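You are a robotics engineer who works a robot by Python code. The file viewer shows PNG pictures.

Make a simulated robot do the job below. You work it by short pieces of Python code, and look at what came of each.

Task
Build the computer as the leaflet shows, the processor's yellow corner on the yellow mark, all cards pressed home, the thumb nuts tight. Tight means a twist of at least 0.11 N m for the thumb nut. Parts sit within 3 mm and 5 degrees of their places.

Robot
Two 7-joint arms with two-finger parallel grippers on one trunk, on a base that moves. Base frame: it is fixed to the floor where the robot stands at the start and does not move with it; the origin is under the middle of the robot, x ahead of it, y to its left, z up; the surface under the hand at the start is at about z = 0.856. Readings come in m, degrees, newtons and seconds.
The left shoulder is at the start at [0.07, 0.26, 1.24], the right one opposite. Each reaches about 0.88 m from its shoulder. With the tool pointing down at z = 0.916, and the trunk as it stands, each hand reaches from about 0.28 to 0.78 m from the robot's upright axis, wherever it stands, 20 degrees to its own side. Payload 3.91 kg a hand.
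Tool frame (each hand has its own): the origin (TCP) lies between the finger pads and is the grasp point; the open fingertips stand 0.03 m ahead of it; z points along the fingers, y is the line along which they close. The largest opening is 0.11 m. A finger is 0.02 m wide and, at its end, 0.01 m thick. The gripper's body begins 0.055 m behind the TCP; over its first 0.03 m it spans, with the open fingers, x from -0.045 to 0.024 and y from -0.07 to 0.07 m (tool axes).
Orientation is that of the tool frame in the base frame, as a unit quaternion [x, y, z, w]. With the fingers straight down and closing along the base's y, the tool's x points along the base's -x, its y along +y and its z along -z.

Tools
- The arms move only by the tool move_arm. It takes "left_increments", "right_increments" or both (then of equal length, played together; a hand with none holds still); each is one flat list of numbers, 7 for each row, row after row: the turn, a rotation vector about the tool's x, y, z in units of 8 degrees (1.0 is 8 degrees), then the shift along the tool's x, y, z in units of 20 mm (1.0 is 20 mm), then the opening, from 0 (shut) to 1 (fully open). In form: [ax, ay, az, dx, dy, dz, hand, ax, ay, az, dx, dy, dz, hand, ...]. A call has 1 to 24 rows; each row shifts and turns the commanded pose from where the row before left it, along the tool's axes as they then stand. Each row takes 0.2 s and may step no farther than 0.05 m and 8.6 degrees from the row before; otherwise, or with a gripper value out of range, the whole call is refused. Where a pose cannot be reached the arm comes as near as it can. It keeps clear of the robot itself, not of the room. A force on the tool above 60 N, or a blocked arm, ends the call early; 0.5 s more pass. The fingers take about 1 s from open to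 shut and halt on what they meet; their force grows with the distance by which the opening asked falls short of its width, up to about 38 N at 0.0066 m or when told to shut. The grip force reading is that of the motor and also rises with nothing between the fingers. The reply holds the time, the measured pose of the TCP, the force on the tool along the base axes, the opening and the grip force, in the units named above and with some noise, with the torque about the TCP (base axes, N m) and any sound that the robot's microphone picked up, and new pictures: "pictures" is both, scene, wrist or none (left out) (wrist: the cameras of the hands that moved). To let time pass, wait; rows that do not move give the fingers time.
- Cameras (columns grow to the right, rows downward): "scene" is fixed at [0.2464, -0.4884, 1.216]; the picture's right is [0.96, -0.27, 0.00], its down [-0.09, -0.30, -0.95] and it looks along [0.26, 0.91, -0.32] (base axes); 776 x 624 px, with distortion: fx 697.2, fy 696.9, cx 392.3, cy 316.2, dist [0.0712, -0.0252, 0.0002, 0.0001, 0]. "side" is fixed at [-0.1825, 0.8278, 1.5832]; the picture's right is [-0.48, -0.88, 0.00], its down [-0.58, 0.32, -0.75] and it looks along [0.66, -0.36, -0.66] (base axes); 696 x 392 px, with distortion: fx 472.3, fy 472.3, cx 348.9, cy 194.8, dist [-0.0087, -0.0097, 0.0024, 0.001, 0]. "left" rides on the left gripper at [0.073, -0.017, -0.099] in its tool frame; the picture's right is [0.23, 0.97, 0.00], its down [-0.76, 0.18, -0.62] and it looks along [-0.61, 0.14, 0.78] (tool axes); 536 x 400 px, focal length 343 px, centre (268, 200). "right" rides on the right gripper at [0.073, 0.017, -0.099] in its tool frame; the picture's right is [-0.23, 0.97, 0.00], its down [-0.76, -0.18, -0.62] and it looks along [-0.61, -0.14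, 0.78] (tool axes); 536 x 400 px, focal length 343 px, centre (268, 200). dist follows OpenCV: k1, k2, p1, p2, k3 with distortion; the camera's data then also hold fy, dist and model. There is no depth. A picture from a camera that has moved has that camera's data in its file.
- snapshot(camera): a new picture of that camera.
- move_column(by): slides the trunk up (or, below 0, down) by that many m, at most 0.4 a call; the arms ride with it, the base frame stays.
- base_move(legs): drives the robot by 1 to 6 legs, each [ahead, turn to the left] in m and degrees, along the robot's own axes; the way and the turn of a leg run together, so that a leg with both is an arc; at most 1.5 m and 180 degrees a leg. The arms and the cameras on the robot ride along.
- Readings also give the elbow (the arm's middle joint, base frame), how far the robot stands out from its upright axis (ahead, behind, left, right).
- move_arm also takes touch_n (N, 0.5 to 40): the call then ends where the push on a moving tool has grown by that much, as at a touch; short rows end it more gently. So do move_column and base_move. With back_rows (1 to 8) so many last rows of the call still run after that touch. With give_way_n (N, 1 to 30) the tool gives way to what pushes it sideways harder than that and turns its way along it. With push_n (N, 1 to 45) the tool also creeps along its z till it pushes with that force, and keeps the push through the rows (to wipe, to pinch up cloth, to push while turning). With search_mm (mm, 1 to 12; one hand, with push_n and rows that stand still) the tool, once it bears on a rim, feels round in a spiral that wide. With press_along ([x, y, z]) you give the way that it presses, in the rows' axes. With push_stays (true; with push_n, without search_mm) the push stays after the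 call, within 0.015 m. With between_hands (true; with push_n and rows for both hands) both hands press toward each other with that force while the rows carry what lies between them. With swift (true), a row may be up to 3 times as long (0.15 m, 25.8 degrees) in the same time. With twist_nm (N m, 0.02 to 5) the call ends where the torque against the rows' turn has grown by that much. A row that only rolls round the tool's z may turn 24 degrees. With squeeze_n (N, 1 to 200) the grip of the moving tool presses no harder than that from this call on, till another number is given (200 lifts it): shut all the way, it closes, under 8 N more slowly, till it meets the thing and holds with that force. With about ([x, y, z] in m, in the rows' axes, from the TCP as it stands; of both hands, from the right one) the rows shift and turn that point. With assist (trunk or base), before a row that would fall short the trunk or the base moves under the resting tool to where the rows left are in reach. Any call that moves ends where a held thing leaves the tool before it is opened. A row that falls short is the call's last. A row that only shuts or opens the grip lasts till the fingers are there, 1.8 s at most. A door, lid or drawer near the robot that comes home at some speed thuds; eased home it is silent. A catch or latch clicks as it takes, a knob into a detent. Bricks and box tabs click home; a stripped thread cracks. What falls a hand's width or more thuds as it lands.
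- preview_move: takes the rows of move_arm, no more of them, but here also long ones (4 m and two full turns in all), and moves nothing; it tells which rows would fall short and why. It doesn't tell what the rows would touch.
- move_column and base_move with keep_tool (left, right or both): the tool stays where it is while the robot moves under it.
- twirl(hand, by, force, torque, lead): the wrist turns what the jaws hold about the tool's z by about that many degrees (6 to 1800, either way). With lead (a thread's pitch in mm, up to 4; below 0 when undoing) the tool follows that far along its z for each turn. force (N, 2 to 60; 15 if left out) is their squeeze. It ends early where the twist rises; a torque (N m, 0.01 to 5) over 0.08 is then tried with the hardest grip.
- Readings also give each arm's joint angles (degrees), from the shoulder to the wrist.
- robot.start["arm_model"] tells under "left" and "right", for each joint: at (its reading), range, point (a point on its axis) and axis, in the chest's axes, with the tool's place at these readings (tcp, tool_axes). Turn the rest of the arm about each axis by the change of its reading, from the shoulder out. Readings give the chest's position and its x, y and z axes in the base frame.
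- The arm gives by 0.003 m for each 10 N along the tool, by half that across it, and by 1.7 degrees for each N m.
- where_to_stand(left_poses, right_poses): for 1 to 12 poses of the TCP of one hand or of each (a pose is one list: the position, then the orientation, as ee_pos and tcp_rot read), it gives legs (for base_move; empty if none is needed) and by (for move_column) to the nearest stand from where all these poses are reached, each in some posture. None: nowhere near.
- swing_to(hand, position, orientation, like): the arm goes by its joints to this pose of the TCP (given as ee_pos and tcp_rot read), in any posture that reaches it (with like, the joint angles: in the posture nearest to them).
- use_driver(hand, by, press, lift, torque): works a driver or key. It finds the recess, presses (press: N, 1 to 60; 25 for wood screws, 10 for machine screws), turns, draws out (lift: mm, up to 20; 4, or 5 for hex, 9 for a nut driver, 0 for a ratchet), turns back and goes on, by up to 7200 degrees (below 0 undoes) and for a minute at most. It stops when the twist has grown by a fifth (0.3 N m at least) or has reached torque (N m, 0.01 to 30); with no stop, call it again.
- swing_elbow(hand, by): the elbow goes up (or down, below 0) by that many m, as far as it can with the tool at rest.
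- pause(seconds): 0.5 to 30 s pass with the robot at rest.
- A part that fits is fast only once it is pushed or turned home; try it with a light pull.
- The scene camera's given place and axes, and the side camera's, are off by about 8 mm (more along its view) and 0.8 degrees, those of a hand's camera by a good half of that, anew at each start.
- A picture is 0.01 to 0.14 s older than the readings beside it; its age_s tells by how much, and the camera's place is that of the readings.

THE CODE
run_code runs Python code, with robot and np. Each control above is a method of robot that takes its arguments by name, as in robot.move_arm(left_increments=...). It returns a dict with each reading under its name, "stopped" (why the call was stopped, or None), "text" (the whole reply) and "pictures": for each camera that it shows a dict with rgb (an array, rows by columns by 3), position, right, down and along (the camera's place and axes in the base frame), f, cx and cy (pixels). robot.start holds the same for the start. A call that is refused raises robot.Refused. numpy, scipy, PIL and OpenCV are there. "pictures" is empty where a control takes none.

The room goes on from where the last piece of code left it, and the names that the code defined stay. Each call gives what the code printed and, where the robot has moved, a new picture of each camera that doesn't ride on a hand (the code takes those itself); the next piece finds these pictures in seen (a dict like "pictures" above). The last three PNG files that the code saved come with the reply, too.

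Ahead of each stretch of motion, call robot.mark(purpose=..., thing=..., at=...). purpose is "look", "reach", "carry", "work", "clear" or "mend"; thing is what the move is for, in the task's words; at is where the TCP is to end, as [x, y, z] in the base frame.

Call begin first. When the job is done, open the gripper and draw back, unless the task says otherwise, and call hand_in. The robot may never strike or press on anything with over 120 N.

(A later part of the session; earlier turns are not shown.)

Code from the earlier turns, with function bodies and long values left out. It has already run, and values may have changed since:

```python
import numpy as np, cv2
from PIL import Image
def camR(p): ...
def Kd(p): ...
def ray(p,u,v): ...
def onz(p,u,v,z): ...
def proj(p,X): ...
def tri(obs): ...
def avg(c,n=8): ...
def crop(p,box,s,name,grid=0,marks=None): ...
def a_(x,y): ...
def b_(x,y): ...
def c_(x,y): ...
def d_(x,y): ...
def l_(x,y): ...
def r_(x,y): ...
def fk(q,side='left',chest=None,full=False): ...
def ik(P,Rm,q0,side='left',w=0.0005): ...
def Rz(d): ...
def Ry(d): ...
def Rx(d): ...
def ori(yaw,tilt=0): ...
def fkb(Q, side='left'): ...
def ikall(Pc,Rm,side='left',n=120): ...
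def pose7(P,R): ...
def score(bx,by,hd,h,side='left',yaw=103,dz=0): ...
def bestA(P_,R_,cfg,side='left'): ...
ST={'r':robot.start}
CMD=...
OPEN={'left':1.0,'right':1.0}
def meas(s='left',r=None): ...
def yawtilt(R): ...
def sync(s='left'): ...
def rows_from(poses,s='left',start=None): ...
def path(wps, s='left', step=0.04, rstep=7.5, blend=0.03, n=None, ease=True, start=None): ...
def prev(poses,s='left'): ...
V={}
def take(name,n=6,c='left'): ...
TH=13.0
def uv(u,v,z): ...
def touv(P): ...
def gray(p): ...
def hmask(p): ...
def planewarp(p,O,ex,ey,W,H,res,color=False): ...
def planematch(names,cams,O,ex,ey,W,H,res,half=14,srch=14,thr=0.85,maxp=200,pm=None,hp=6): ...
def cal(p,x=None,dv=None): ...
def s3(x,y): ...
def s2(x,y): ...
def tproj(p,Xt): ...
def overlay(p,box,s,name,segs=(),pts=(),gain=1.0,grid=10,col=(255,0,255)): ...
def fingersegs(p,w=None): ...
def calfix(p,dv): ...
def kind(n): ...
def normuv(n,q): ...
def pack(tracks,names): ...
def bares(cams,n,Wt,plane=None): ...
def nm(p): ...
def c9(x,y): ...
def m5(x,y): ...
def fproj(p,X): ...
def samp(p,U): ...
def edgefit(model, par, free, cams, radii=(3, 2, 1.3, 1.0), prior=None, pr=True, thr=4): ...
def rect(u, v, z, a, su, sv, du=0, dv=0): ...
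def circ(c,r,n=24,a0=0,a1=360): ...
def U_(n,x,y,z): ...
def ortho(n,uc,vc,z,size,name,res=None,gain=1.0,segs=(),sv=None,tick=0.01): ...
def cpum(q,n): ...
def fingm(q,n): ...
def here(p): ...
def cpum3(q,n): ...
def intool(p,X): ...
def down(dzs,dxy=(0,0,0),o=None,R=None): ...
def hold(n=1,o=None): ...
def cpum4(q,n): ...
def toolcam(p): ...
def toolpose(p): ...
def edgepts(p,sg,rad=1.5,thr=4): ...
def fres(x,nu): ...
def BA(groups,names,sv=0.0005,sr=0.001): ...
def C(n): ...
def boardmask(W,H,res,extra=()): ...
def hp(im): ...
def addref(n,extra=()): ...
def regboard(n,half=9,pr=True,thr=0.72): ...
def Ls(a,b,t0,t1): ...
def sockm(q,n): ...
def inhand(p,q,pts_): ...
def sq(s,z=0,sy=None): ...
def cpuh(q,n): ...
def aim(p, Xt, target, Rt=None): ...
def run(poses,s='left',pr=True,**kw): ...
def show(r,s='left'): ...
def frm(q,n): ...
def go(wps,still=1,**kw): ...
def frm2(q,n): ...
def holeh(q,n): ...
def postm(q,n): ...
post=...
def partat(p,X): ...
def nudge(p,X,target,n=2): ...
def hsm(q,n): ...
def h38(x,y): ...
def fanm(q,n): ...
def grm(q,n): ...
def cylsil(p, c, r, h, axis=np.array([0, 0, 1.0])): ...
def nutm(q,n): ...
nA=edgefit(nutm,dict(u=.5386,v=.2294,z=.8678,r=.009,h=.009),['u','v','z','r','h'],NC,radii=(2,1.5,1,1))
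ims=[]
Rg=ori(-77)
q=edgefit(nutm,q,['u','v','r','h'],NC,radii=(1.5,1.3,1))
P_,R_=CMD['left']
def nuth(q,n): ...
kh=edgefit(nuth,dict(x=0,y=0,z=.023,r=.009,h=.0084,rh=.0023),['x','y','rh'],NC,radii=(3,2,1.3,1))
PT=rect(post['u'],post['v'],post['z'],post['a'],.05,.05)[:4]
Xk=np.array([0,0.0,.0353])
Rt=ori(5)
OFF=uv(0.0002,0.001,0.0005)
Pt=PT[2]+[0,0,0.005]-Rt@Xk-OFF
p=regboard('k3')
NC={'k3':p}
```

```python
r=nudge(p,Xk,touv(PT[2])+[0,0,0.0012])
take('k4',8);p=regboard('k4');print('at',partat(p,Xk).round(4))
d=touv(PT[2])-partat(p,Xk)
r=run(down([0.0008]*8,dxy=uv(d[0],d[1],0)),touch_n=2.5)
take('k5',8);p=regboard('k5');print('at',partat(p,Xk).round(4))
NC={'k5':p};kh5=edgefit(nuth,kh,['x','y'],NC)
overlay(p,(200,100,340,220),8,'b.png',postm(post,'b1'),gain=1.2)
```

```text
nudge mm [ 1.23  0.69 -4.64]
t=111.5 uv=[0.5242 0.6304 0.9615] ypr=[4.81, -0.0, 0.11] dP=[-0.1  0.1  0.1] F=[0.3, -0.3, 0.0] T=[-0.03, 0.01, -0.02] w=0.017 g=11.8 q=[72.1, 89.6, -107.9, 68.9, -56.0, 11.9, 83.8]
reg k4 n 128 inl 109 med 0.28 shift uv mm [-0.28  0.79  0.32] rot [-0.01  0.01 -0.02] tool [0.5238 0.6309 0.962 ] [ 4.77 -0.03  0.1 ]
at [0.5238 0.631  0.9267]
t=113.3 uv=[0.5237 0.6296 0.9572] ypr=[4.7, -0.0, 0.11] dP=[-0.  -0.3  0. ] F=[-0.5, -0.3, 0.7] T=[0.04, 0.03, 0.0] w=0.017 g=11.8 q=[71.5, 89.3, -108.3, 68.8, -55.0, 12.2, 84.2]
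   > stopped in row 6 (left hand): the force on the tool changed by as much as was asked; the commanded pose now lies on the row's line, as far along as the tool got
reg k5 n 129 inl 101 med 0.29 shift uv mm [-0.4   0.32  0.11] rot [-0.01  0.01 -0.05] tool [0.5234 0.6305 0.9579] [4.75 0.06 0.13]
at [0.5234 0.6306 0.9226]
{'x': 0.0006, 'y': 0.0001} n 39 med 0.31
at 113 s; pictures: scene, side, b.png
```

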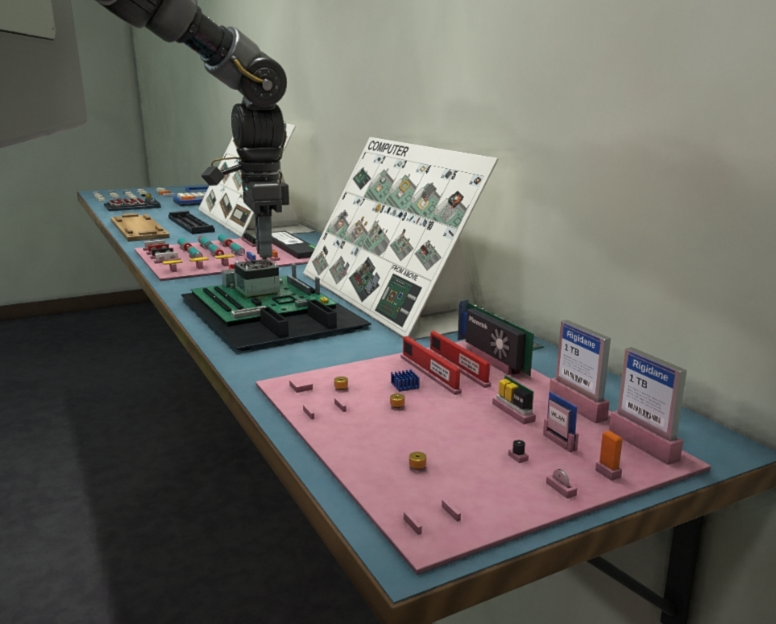

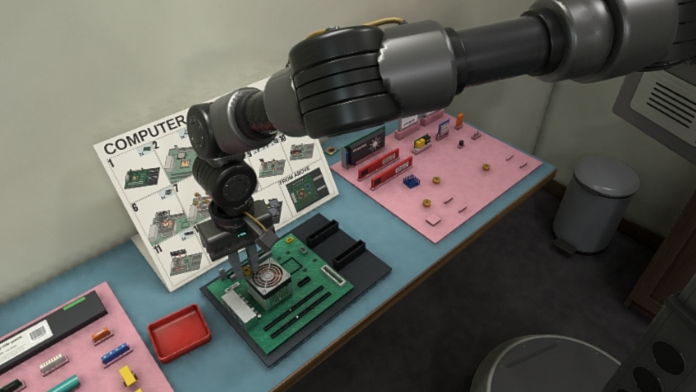

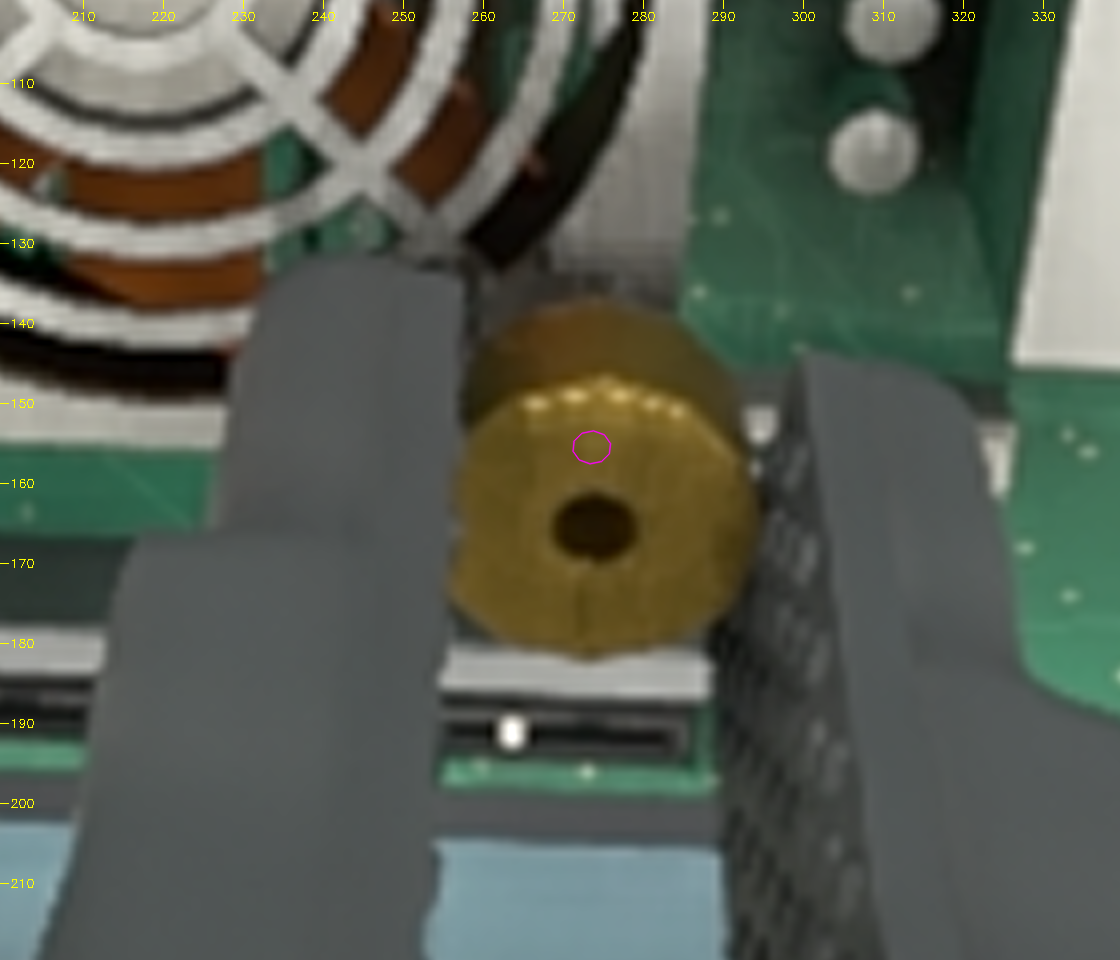

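```python
def roll(deg,step=20,dz=0,o=None):
    P_,R_=CMD['left']; n=int(np.ceil(abs(deg)/step)); o=OPEN['left'] if o is None else o
    return [(P_+[0,0,-dz*(i+1)/n],R_@Rz(deg*(i+1)/n),o) for i in range(n)]
robot.mark(purpose="work",thing="thumb nut",at=(PT[2]+[0,0,0.0285]).tolist())
keep=CMD['left'][0].copy()
ps=roll(240); ps+=[ps[-1]]
r=run(ps,push_n=3,twist_nm=0.1)
print(r['text'])
take('k6',8);p=regboard('k6');print('at',partat(p,Xk).round(4))
NC={'k6':p};kh6=edgefit(nuth,kh,['x','y'],NC)
overlay(p,(200,100,340,220),8,'b.png',postm(post,'b1'),gain=1.2)
```

```text
t=116.2 uv=[0.523 0.631 0.956] ypr=[125.08, -0.05, -0.1] dP=[0. 0. 0.] F=[-1.4, 1.8, 3.1] T=[0.06, 0.06, 0.02] w=0.0162 g=13.7 q=[61.9, 89.2, -98.7, 68.5, -55.0, 12.2, -155.7]
time_s: 116.2
left_ee_pos: [0.3676, 0.7325, 0.956]
left_tcp_rot: [0.887, -0.461, 0.0, -0.001]
left_wrist_force: [-1.4, 1.8, 3.1]
left_torque: [0.06, 0.06, 0.02]
left_gripper_width: 0.0162
left_grasp_force: 13.7
left_joint angles: [61.9, 89.2, -98.7, 68.5, -55.0, 12.2, -155.7]
left_elbow: [0.1979, 0.6221, 1.345]
right_ee_pos: [0.5308, -0.2912, 1.2588]
right_tcp_rot: [0.26, 0.966, 0.001, 0.001]
right_wrist_force: [-0.1, 0.0, 0.2]
right_torque: [0.0, 0.02, 0.02]
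right_gripper_width: 0.1101
right_grasp_force: 0.0
right_joint angles: [132.6, 23.8, -131.5, 102.8, -60.4, 32.8, -172.6]
right_elbow: [0.335, -0.4246, 1.5904]
left joints allow a turn about the tool's z of: [10.0, -320.0]
trunk travel left (down, up): [-0.877, 0.063]
robot x, y, heading: [0.0304, 0.0029, -5.9]
stands out: [0.578, 0.284, 0.82, 0.469]
chest position: [0.0297, -0.0022, 1.3672]
chest axes: [[0.9945, -0.1046, 0.0003], [0.1046, 0.9945, 0.0001], [-0.0003, -0.0001, 1.0]]
reg k6 n 57 inl 48 med 0.29 shift uv mm [-0.18 -0.62  0.45] rot [ 0.05 -0.02  0.23] tool [0.5229 0.6311 0.9569] [ 1.2536e+02 -1.4000e-01 -1.1000e-01]
at [0.523  0.6312 0.9216]
{'x': 0.0008, 'y': -0.0} n 37 med 0.32
at 116 s; pictures: scene, side, b.png
```

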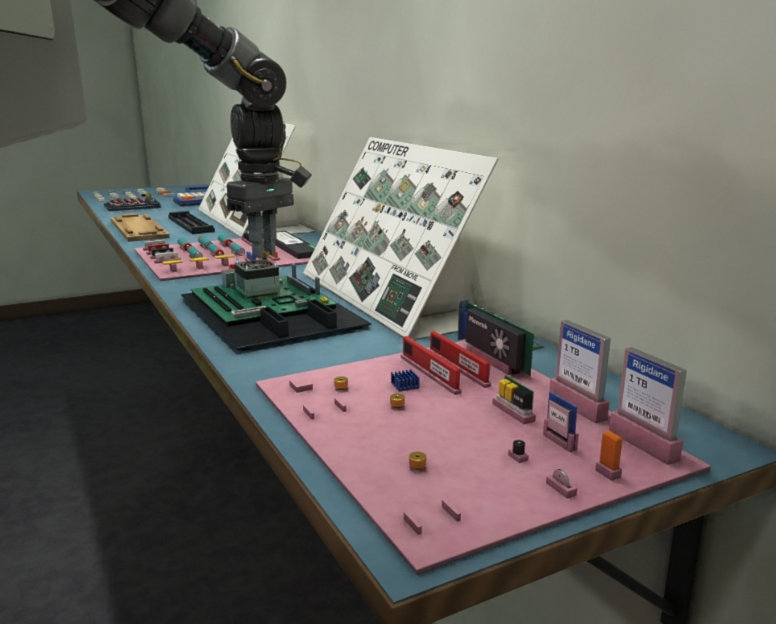

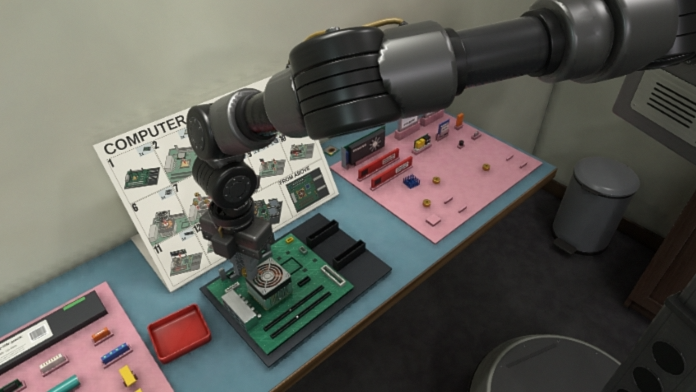

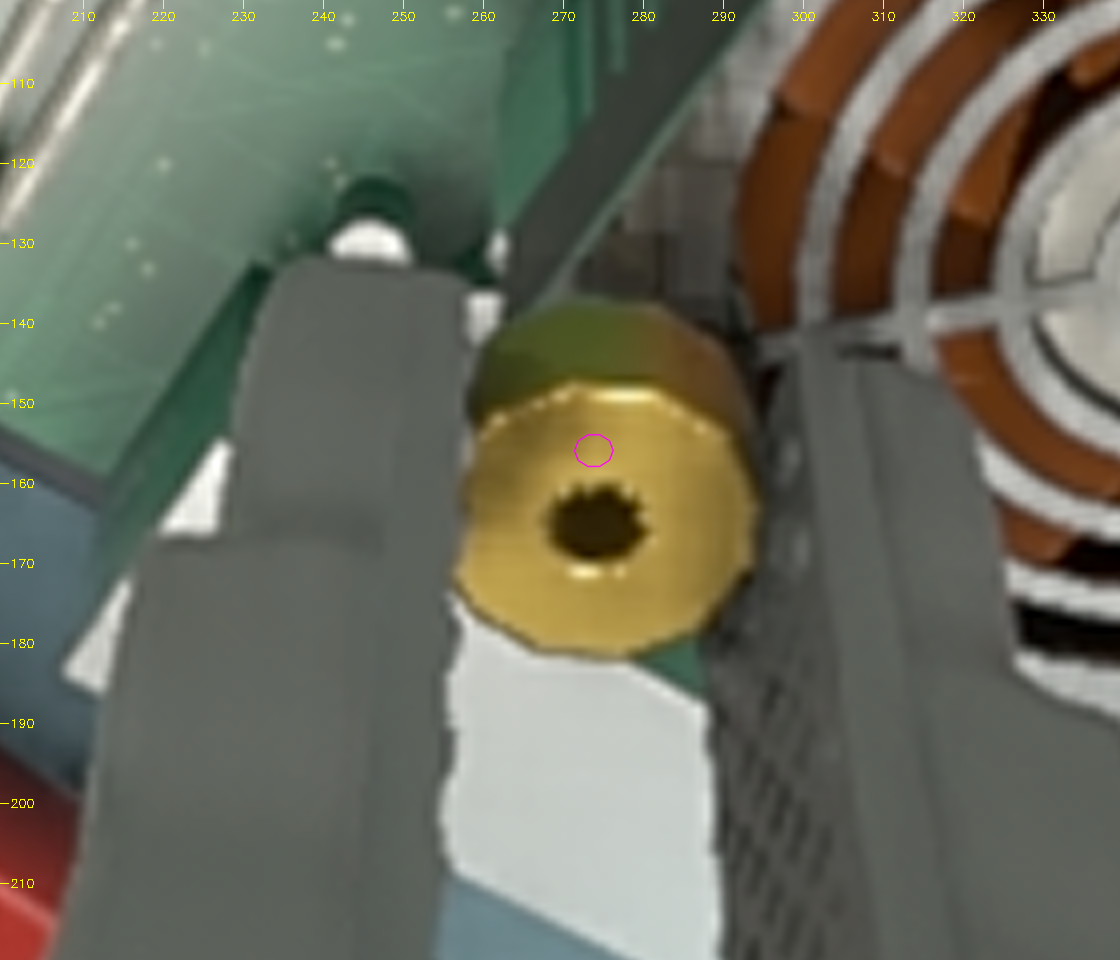

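```python
r=robot.twirl(hand='left',by=1800,force=15,torque=0.16,lead=0.7);ST['r']=r;sync();show(r);print(r['stopped'])
take('k7',8);p=regboard('k7');print('tool',touv(p['tool'][0]).round(4))
overlay(p,(180,80,360,230),7,'b.png',[circ(PT[2]*[1,1,0]+[0,0,0.9315],.009)],gain=1.2)
q2=take('scene_k7',10,'scene');crop(q2,(225,225,300,290),14,'a.png',10)
```

```text
t=179.4 uv=[0.525  0.6301 0.9548] ypr=[134.35, -0.83, 0.1] dP=[0. 0. 0.] F=[-1.2, -1.1, -0.2] T=[-0.01, 0.01, 0.0] w=0.0261 g=0.1 q=[17.3, 88.4, -51.9, 67.8, -57.4, 10.4, -147.6]
   > fingers rolled: 1070.0
   > strokes: 7
None
reg k7 n 81 inl 74 med 0.24 shift uv mm [-1.23 -0.19  0.01] rot [ 0.01  0.01 -0.02] tool [0.5236 0.6304 0.9547] [ 1.3439e+02 -7.9000e-01  4.0000e-02]
tool [0.5236 0.6304 0.9547]
at 179 s; pictures: scene, side, b.png, a.png
```

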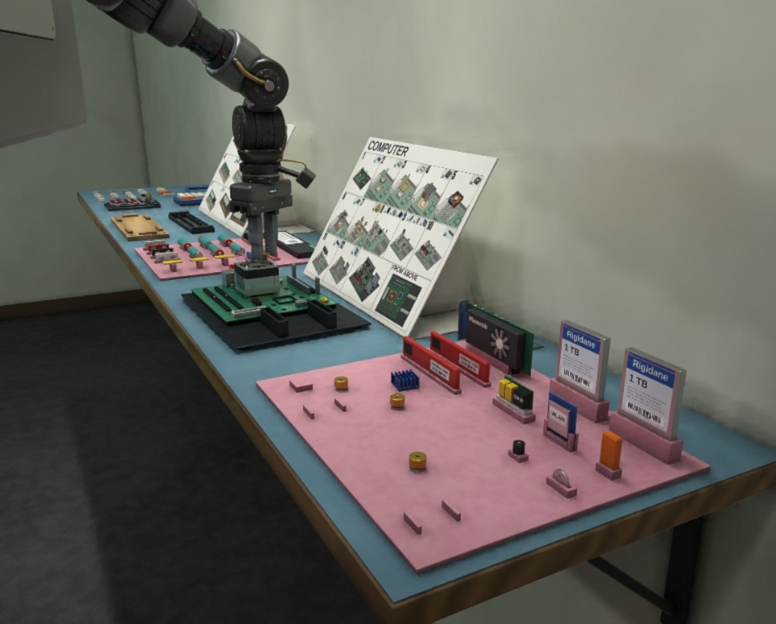

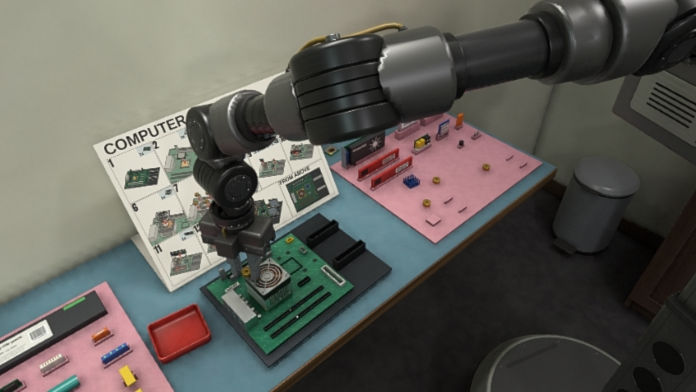

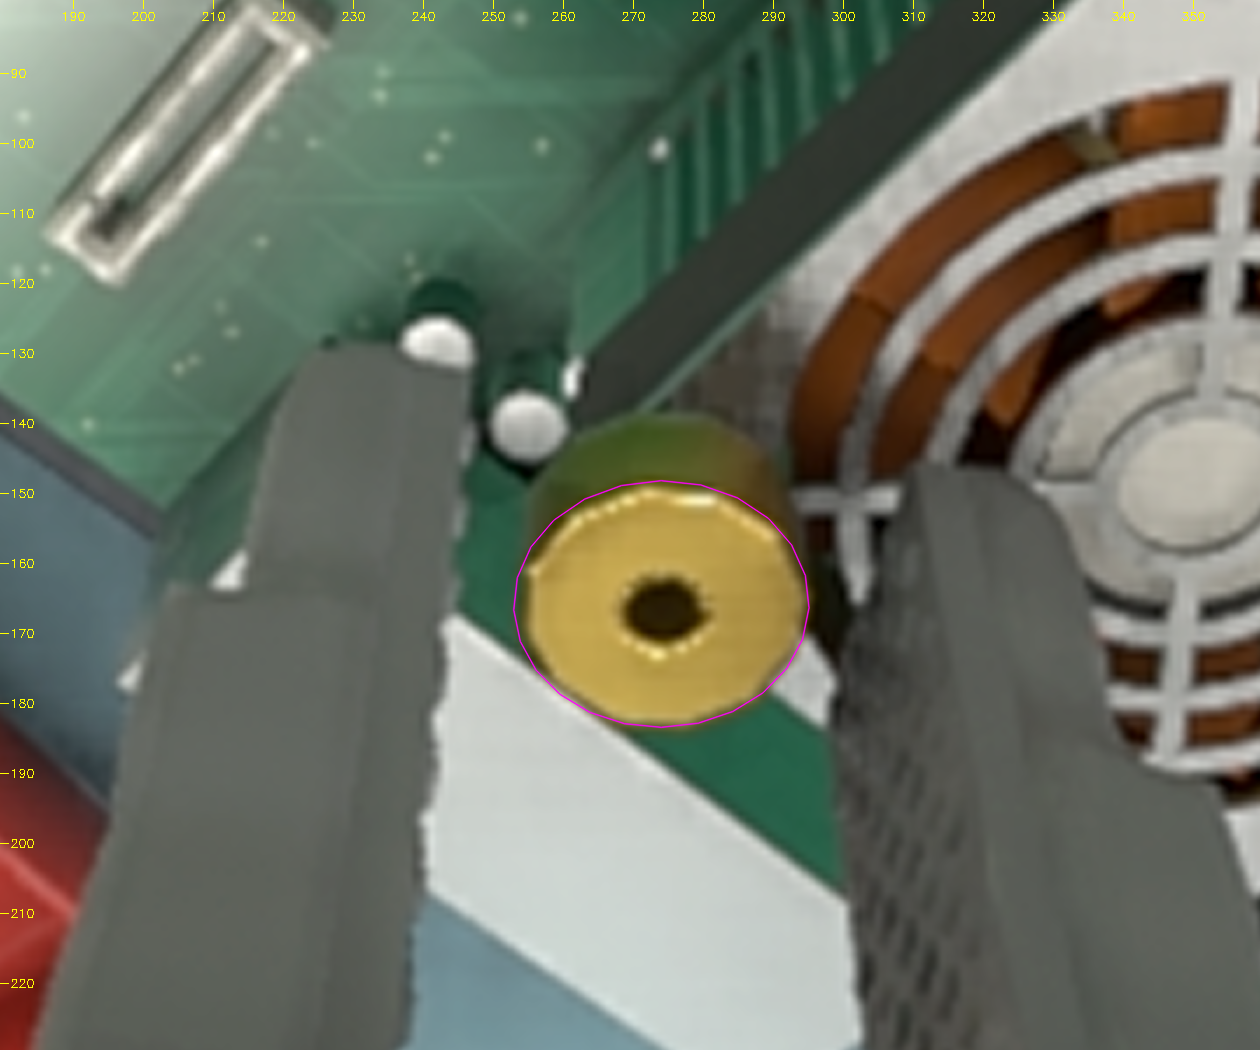

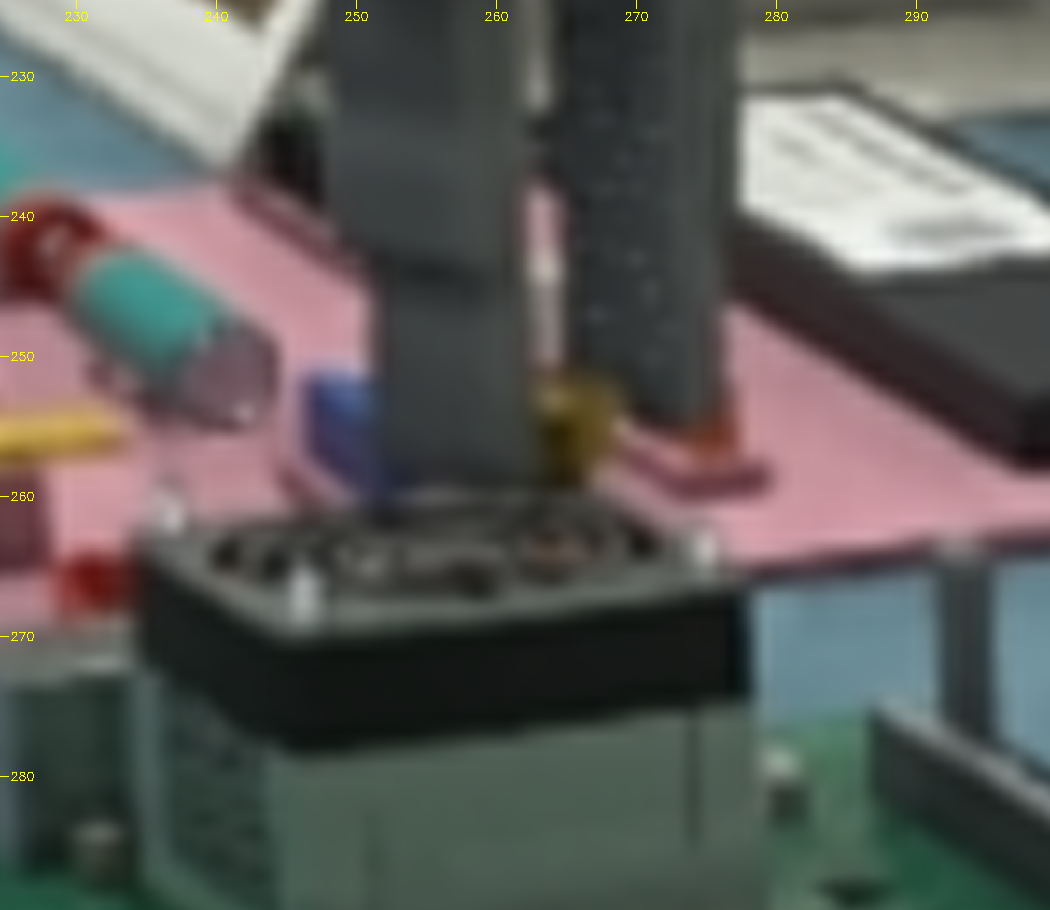

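```python
r=robot.twirl(hand='left',by=720,force=15,torque=0.16,lead=0.7);ST['r']=r;sync();show(r);print(r['stopped'])
take('k8',8);p=regboard('k8');print('tool',touv(p['tool'][0]).round(4))
overlay(p,(180,80,360,230),7,'b.png',[circ(PT[2]*[1,1,0]+[0,0,0.9315],.009)],gain=1.2)
```

```text
t=211.9 uv=[0.5252 0.6288 0.9542] ypr=[-167.03, -0.3, -0.38] dP=[0. 0. 0.] F=[-0.2, 0.4, -0.5] T=[0.0, 0.02, 0.0] w=0.0261 g=0.1 q=[11.1, 87.9, -44.9, 67.1, -58.0, 10.2, -89.8]
   > fingers rolled: 292.0
   > strokes: 4
   > stopped: the twist at the wrist rose to the torque asked for
the twist at the wrist rose to the torque asked for
reg k8 n 204 inl 178 med 0.22 shift uv mm [-0.28  0.93 -1.18] rot [0.01 0.04 0.01] tool [0.5245 0.6305 0.9531] [-167.02   -0.38   -0.45]
tool [0.5245 0.6305 0.9531]
at 212 s; pictures: scene, side, b.png
```

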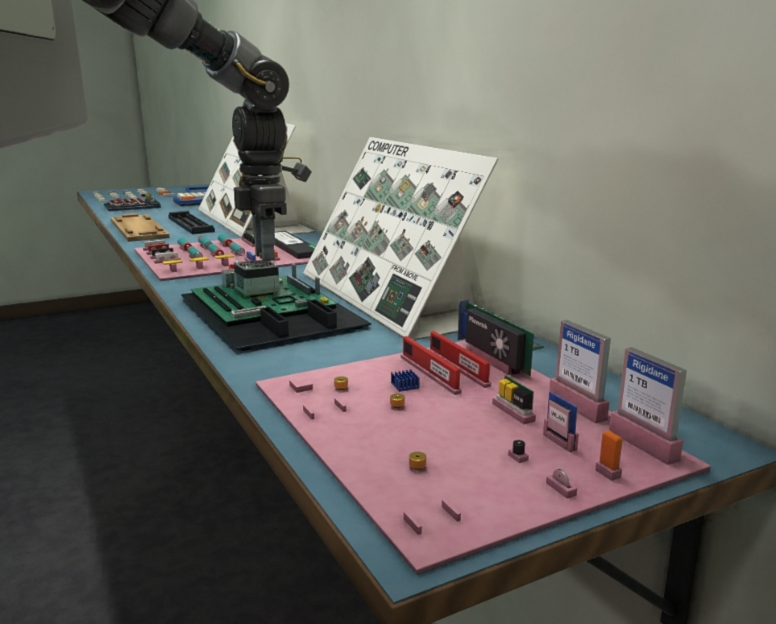

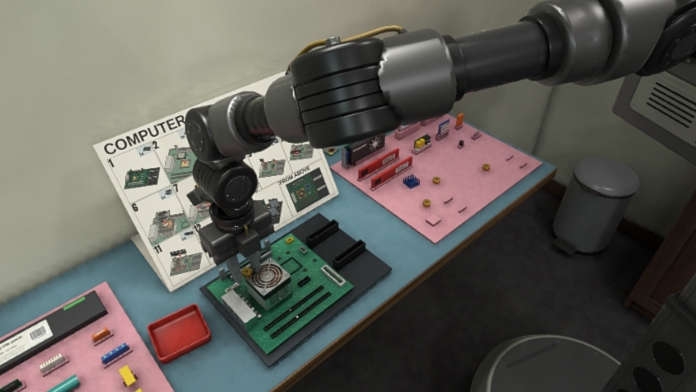

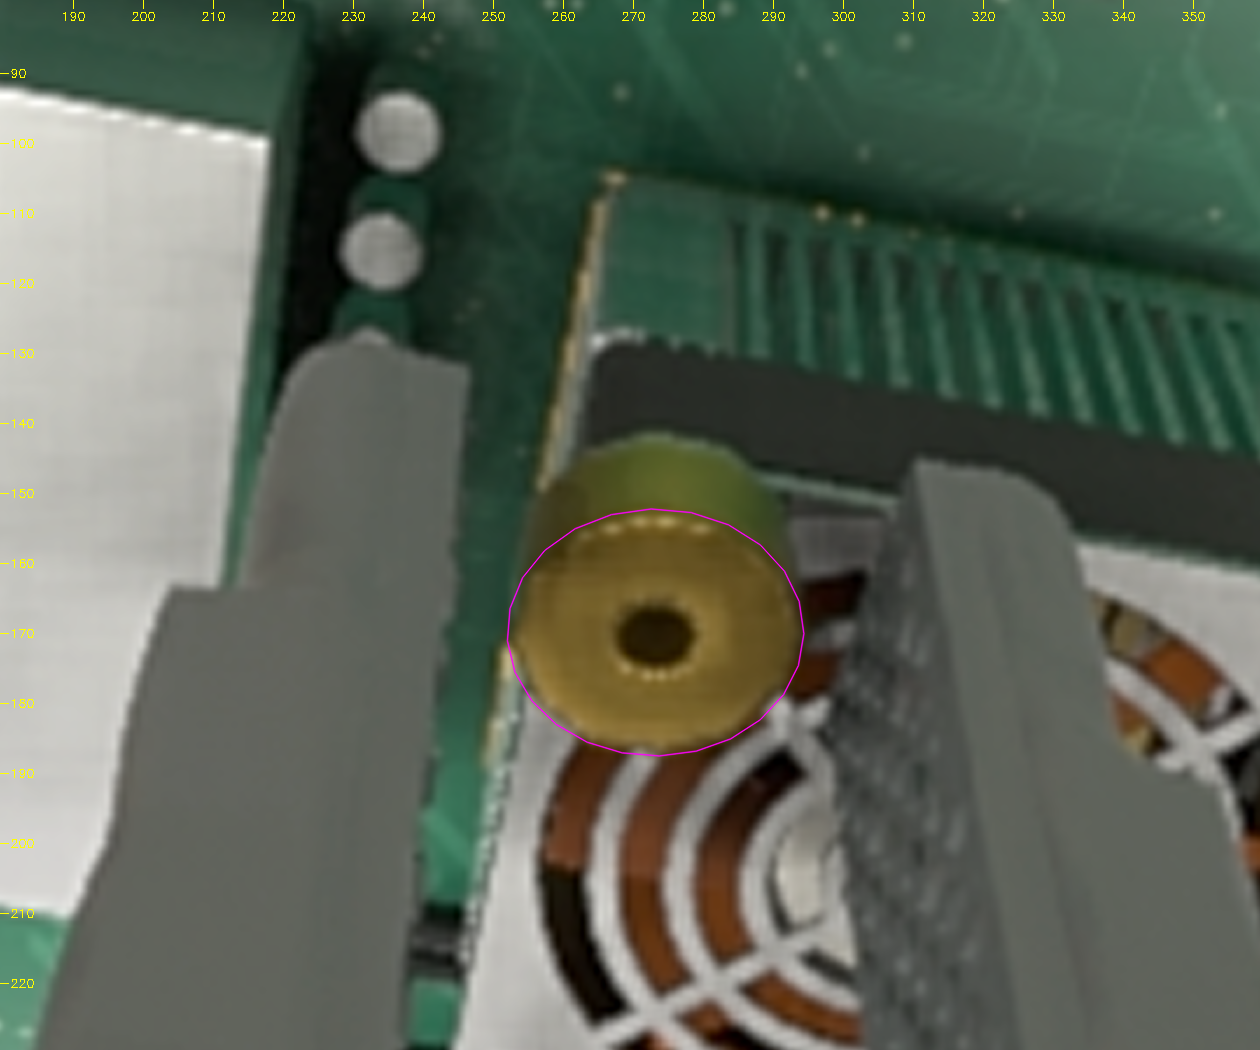

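```python
CMD['left']=((meas()[0]+toolcam(V['k8'])[0])/2,toolpose(V['k8'])[1])
robot.mark(purpose="clear",thing="thumb nut",at=uv(0.524,0.63,0.98).tolist())
P_,R_=CMD['left']
r=go([(P_+[0,0,0.028],ori(-167),0.27)],still=0,step=0.02)
NUT={'B':(0.4722,0.2013),'C':(0.510,0.124),'D':(0.4615,-0.006)}
def nutway(k,yaw=-77):
    u_,v_=NUT[k]; y0=yawtilt(CMD['left'][1])[0]; y0=y0-360 if y0>90 else y0
    return [(uv(0.50,0.36,0.97),ori(y0*.35+yaw*.65),0.27),(uv(u_,v_,0.94),ori(yaw),0.27),(uv(u_,v_,0.906),ori(yaw),0.27)]
for k in 'BD': prev(path(nutway(k),step=0.045))
```

```text
t=213.0 uv=[0.5243 0.6309 0.9819] ypr=[-167.03, -0.09, -0.24] dP=[-0.5  1.3 -0.4] F=[-0.3, -0.7, -0.5] T=[0.01, -0.01, -0.04] w=0.029 g=0.2 q=[10.5, 92.2, -45.3, 71.4, -57.1, 12.4, -86.9]
every row is in reach
every row is in reach
at 213 s; pictures: scene, side
```

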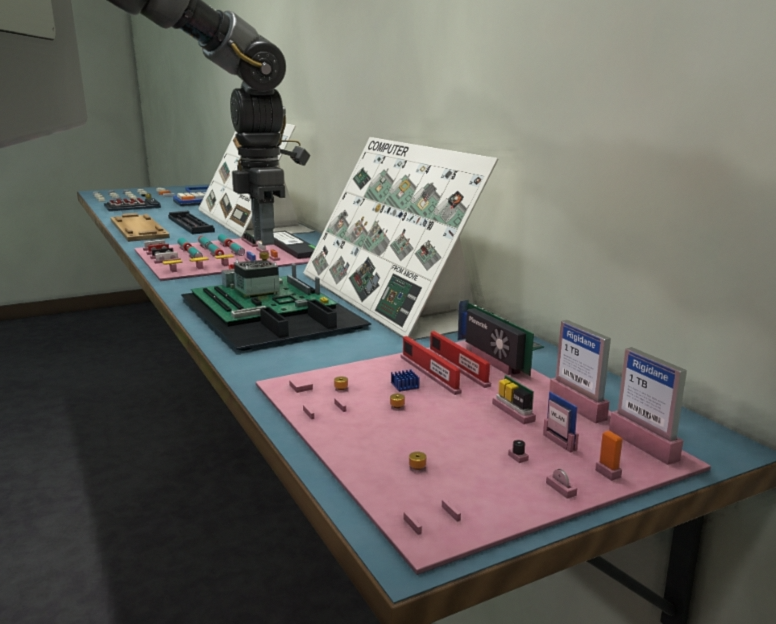

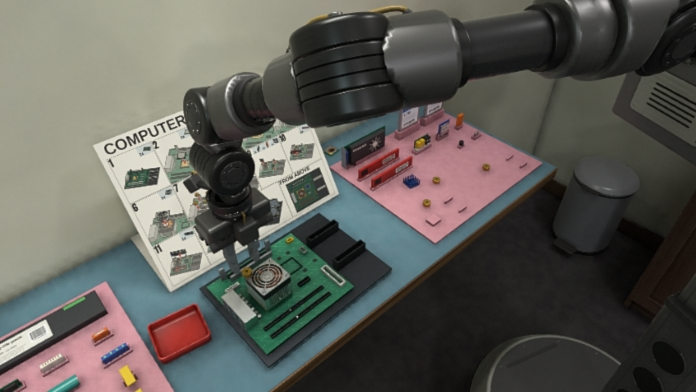

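```python
def nut_hover(k,yaw=-77):
    global NC
    robot.mark(purpose="reach",thing="thumb nut",at=uv(*NUT[k],0.891).tolist())
    r=go(nutway(k,yaw),blend=0.04,rstep=8.3)
    p=take('k'+k+'1',8);here(p);p=C('k'+k+'1');NC={'n':p}
    q=edgefit(nutm,dict(u=NUT[k][0],v=NUT[k][1],z=.8677,r=.009,h=.0084),['u','v'],NC,radii=(5,4,3,2,1.3,1))
    t=intool(p,uv(q['u'],q['v'],q['z']));print('nut in tool',t)
    overlay(p,(210,90,340,200),6,'a.png',nutm(q,'n'),gain=1.2)
    return p,q
p,q=nut_hover('B')
```

```text
t=216.1 uv=[0.4738 0.2036 0.9055] ypr=[-76.93, 0.07, 0.09] dP=[ 1.6  2.3 -0.5] F=[0.2, 0.1, -0.7] T=[0.01, 0.01, 0.02] w=0.029 g=0.1 q=[55.3, 55.6, -87.5, 118.2, -74.8, -29.4, 77.2]
tool uv [0.4737 0.2031 0.9056] [-7.695e+01  1.100e-01  7.000e-02] err vs cmd (uv mm) [ 1.5  1.8 -0.4]
{'u': 0.4731, 'v': 0.2009} n 49 med 0.28
nut in tool [-2.29 -0.57 37.92]
at 216 s; pictures: scene, side, a.png
```

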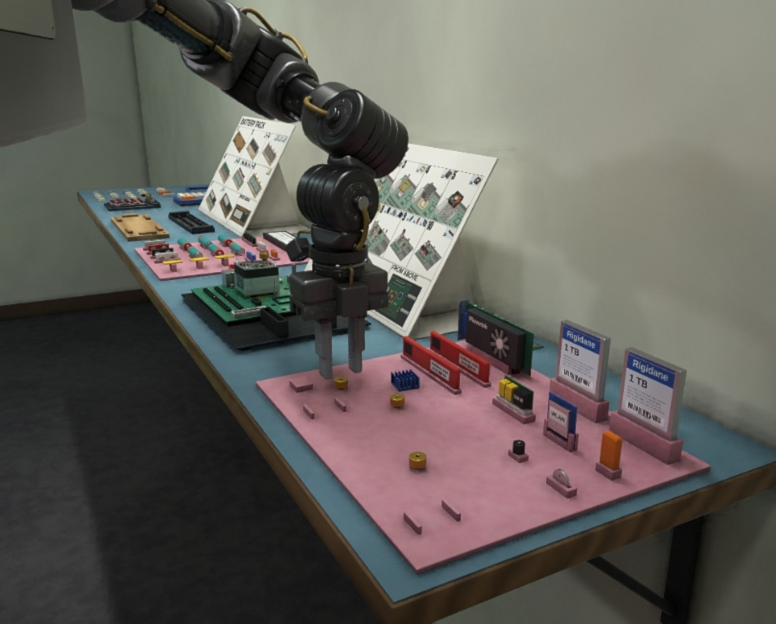

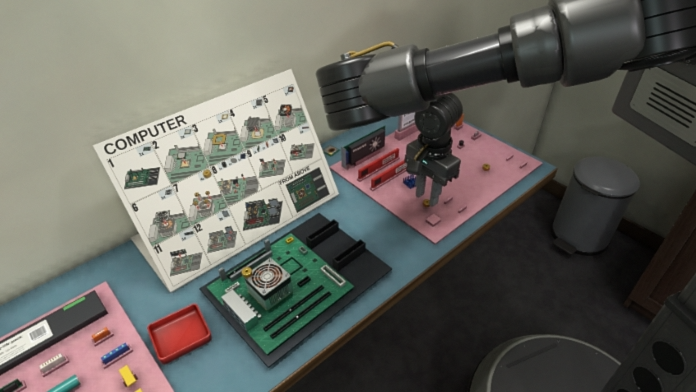

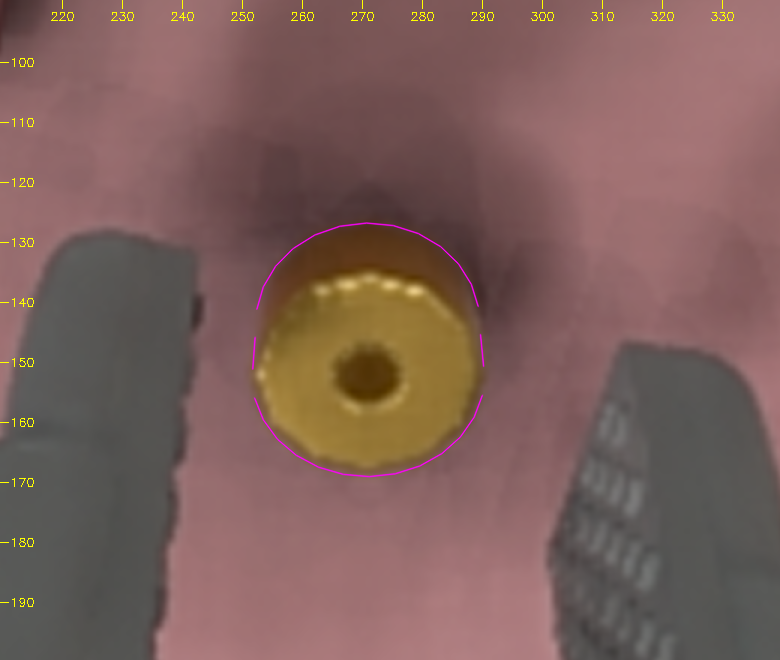

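```python
def nut_pick(p,q,k,ip):
    global NC
    P_,R_=CMD['left']; d=uv(q['u'],q['v'],q['z']+0.0232)-p['tool'][0]
    r=run([(P_+d*[1,1,0.4],R_,OPEN['left']),(P_+d*[1,1,0.85],R_,OPEN['left']),(P_+d,R_,OPEN['left'])],pr=False)
    r=run(hold(1,0.0),squeeze_n=15)
    p=take('k'+k+'2',8);p=C('k'+k+'2');NC={'n':p}
    kh=edgefit(nuth,dict(x=0,y=0,z=float(p['tool'][0][2]-0.8677),r=.009,h=.0084,rh=.0023),['x','y'],NC,radii=(3,2,1.3,1)); print('z',kh['z'])
    robot.mark(purpose="carry",thing="thumb nut",at=(PT[ip]+[0,0,0.0315]).tolist())
    Xk=np.array([kh['x'],kh['y'],kh['z']+0.0122]); Rt=ori(5)
    Pt=PT[ip]+[0,0,0.003]-Rt@Xk-uv(0.0003,0.0008,0.0003)
    P_,R_=CMD['left']
    r=go([(P_+[0,0,0.05],None,None),(uv(0.50,0.38,0.985),ori(-45),None),(np.r_[Pt[:2],0.998],Rt,None),(Pt,Rt,None)],blend=0.025,rstep=8.3)
    take('k'+k+'3',8);p=regboard('k'+k+'3');NC={'n':p}
    kh=edgefit(nuth,kh,['x','y'],NC); Xk=np.array([kh['x'],kh['y'],kh['z']+0.0122])
    print('at',partat(p,Xk).round(4),'want',touv(PT[ip]).round(4))
    overlay(p,(100,0,460,280),3.5,'b.png',postm(post,'b1')+nuth(kh,'n'),gain=1.2)
    return p,Xk
p,Xk=nut_pick(p,q,'B',0)
```

```text
t=218.2 uv=[0.472  0.1994 0.8902] ypr=[-77.09, 0.07, 0.09] dP=[ 0.3  0.4 -1.1] F=[-0.3, 0.4, 0.5] T=[0.02, -0.04, -0.04] w=0.0168 g=12.7 q=[56.6, 54.6, -92.3, 116.1, -70.3, -30.0, 75.5]
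{'x': 0.0012, 'y': -0.0001} n 40 med 0.2
z 0.02310531240555591
t=221.7 uv=[0.4749 0.5789 0.9652] ypr=[4.93, -0.11, -0.0] dP=[-0.8  0.7  1. ] F=[-0.2, -0.6, -0.1] T=[-0.01, 0.01, 0.04] w=0.0167 g=12.8 q=[61.2, 97.8, -98.1, 91.3, -53.3, 2.9, 95.2]
reg kB3 n 125 inl 98 med 0.28 shift uv mm [-0.6  -0.29 -0.68] rot [0.01 0.02 0.01] tool [0.4744 0.5788 0.9643] [ 4.94 -0.08  0.05]
{'x': 0.0014, 'y': 0.0} n 41 med 0.39
at [0.4732 0.579  0.929 ] want [0.4747 0.5791 0.9262]
at 222 s; pictures: scene, side, b.png
```

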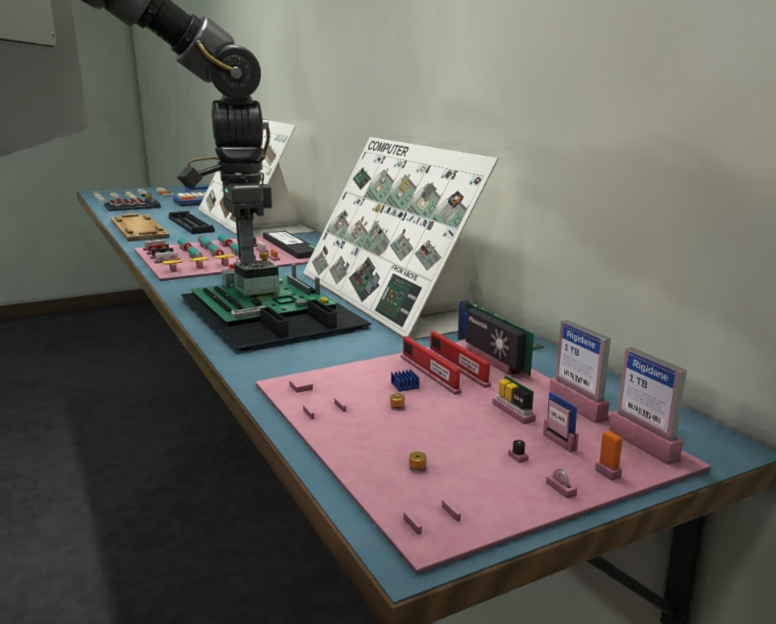

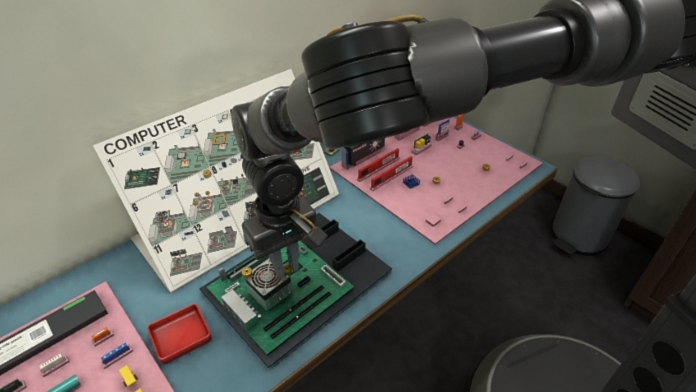

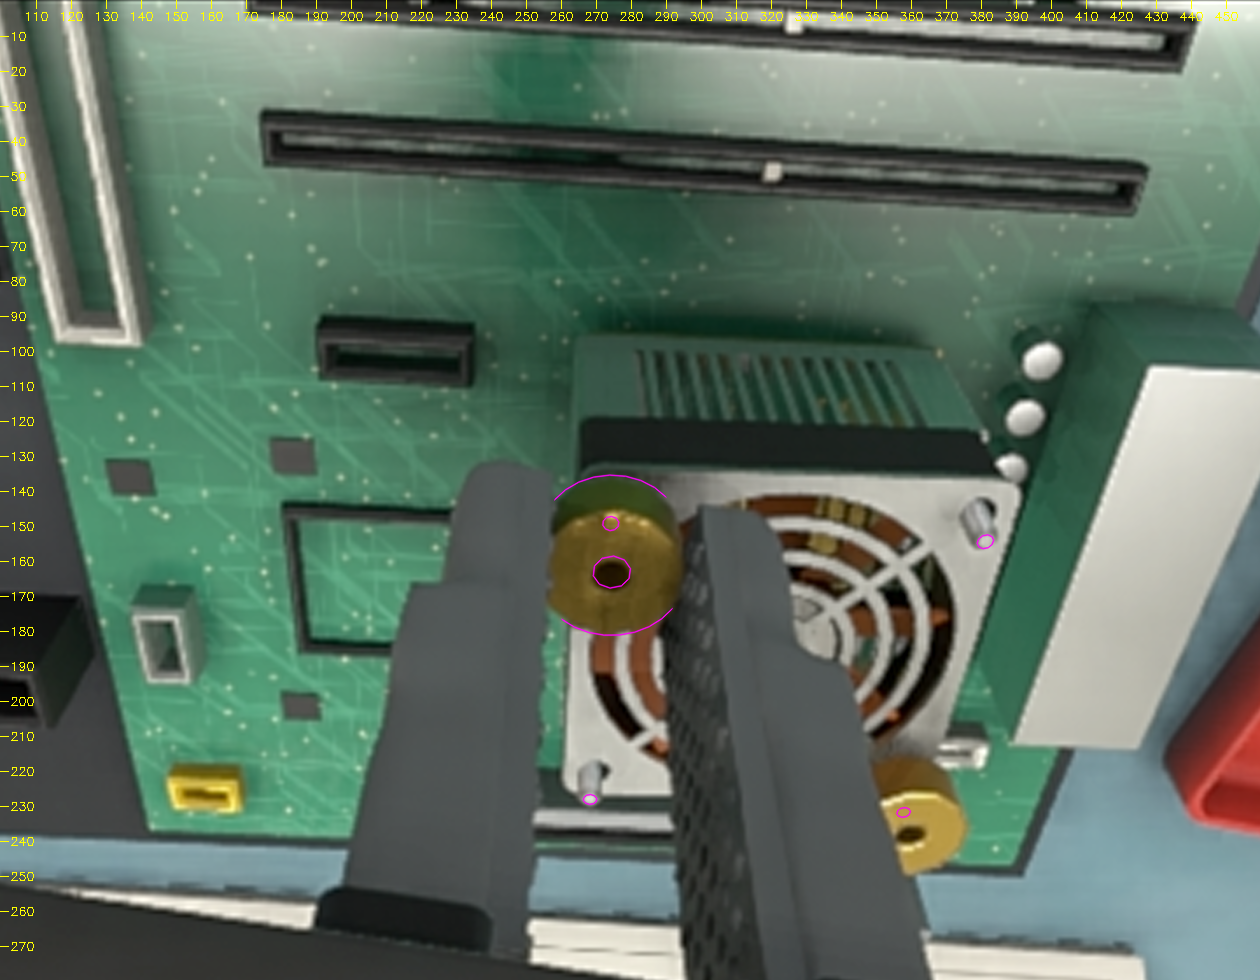

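```python
def nut_seat(p,Xk,k,ip):
    global NC
    d=touv(PT[ip])-partat(p,Xk)
    if np.hypot(d[0],d[1])>0.0008:
        r=nudge(p,Xk,touv(PT[ip])+[0,0,0.0008])
        take('k'+k+'4',8);p=regboard('k'+k+'4');print('at',partat(p,Xk).round(4)); d=touv(PT[ip])-partat(p,Xk)
    r=run(down([0.001]*10,dxy=uv(d[0],d[1],0)),touch_n=2.5)
    take('k'+k+'5',8);p=regboard('k'+k+'5');a=partat(p,Xk);print('at',a.round(4))
    return p,a
p,a=nut_seat(p,Xk,'B',0)
def nut_start(p,Xk,ip):
    robot.mark(purpose="work",thing="thumb nut",at=(PT[ip]+[0,0,0.0285]).tolist())
    deg=float(ST['r']['left_joint angles'][6]+158); P_,R_=CMD['left']
    ps=roll(deg,21); ps+=[ps[-1]]
    c=[float(Xk[0]),float(Xk[1]),0.]
    r=run(ps,push_n=3,twist_nm=0.1,about=c)
    CMD['left']=(np.r_[(P_+R_@c-CMD['left'][1]@c)[:2],CMD['left'][0][2]],CMD['left'][1])
    return deg
if a[2]<0.9240:
    tot=nut_start(p,Xk,0);print(tot)
    take('kB6',8);p=regboard('kB6');print('at',partat(p,Xk).round(4))
overlay(p,(200,100,340,220),8,'b.png',postm(post,'b1'),gain=1.2);
```

```text
nudge mm [ 1.59  0.16 -2.01]
t=222.3 uv=[0.4773 0.5802 0.9618] ypr=[4.93, 0.0, -0.11] dP=[ 0.1  1.8 -0.4] F=[-0.4, -1.1, 0.6] T=[-0.03, -0.02, 0.02] w=0.0167 g=12.8 q=[61.1, 97.3, -98.3, 90.6, -53.0, 3.2, 95.0]
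reg kB4 n 131 inl 104 med 0.27 shift uv mm [-0.17  0.06 -0.09] rot [ 0.03  0.03 -0.02] tool [0.4767 0.58   0.9623] [ 4.92 -0.02 -0.05]
at [0.4754 0.5802 0.927 ]
t=223.8 uv=[0.4764 0.5786 0.9595] ypr=[4.81, 0.0, 0.0] dP=[-0.3  1.2  0. ] F=[-0.1, 0.4, 0.3] T=[0.02, 0.0, -0.03] w=0.0166 g=11.9 q=[60.7, 97.1, -98.7, 90.6, -52.1, 3.0, 95.2]
   > stopped in row 5 (left hand): the force on the tool changed by as much as was asked; the commanded pose now lies on the row's line, as far along as the tool got
reg kB5 n 131 inl 106 med 0.29 shift uv mm [-0.49 -0.37 -0.49] rot [ 0.02  0.02 -0.04] tool [0.4757 0.579  0.9581] [4.88 0.04 0.05]
at [0.4743 0.5792 0.9228]
t=226.9 uv=[0.4749 0.5794 0.9584] ypr=[111.86, 0.19, -0.13] dP=[0. 0. 0.] F=[0.2, 1.1, 2.4] T=[0.01, -0.01, 0.01] w=0.016 g=14.0 q=[34.7, 97.4, -78.5, 91.3, -46.1, 5.3, -155.6]
253.2
reg kB6 n 106 inl 91 med 0.27 shift uv mm [-0.32  0.29 -1.03] rot [ 0.04 -0.05  0.34] tool [0.4745 0.5799 0.9575] [112.17   0.21  -0.18]
at [0.4749 0.5784 0.9222]
at 227 s; pictures: scene, side, b.png
```

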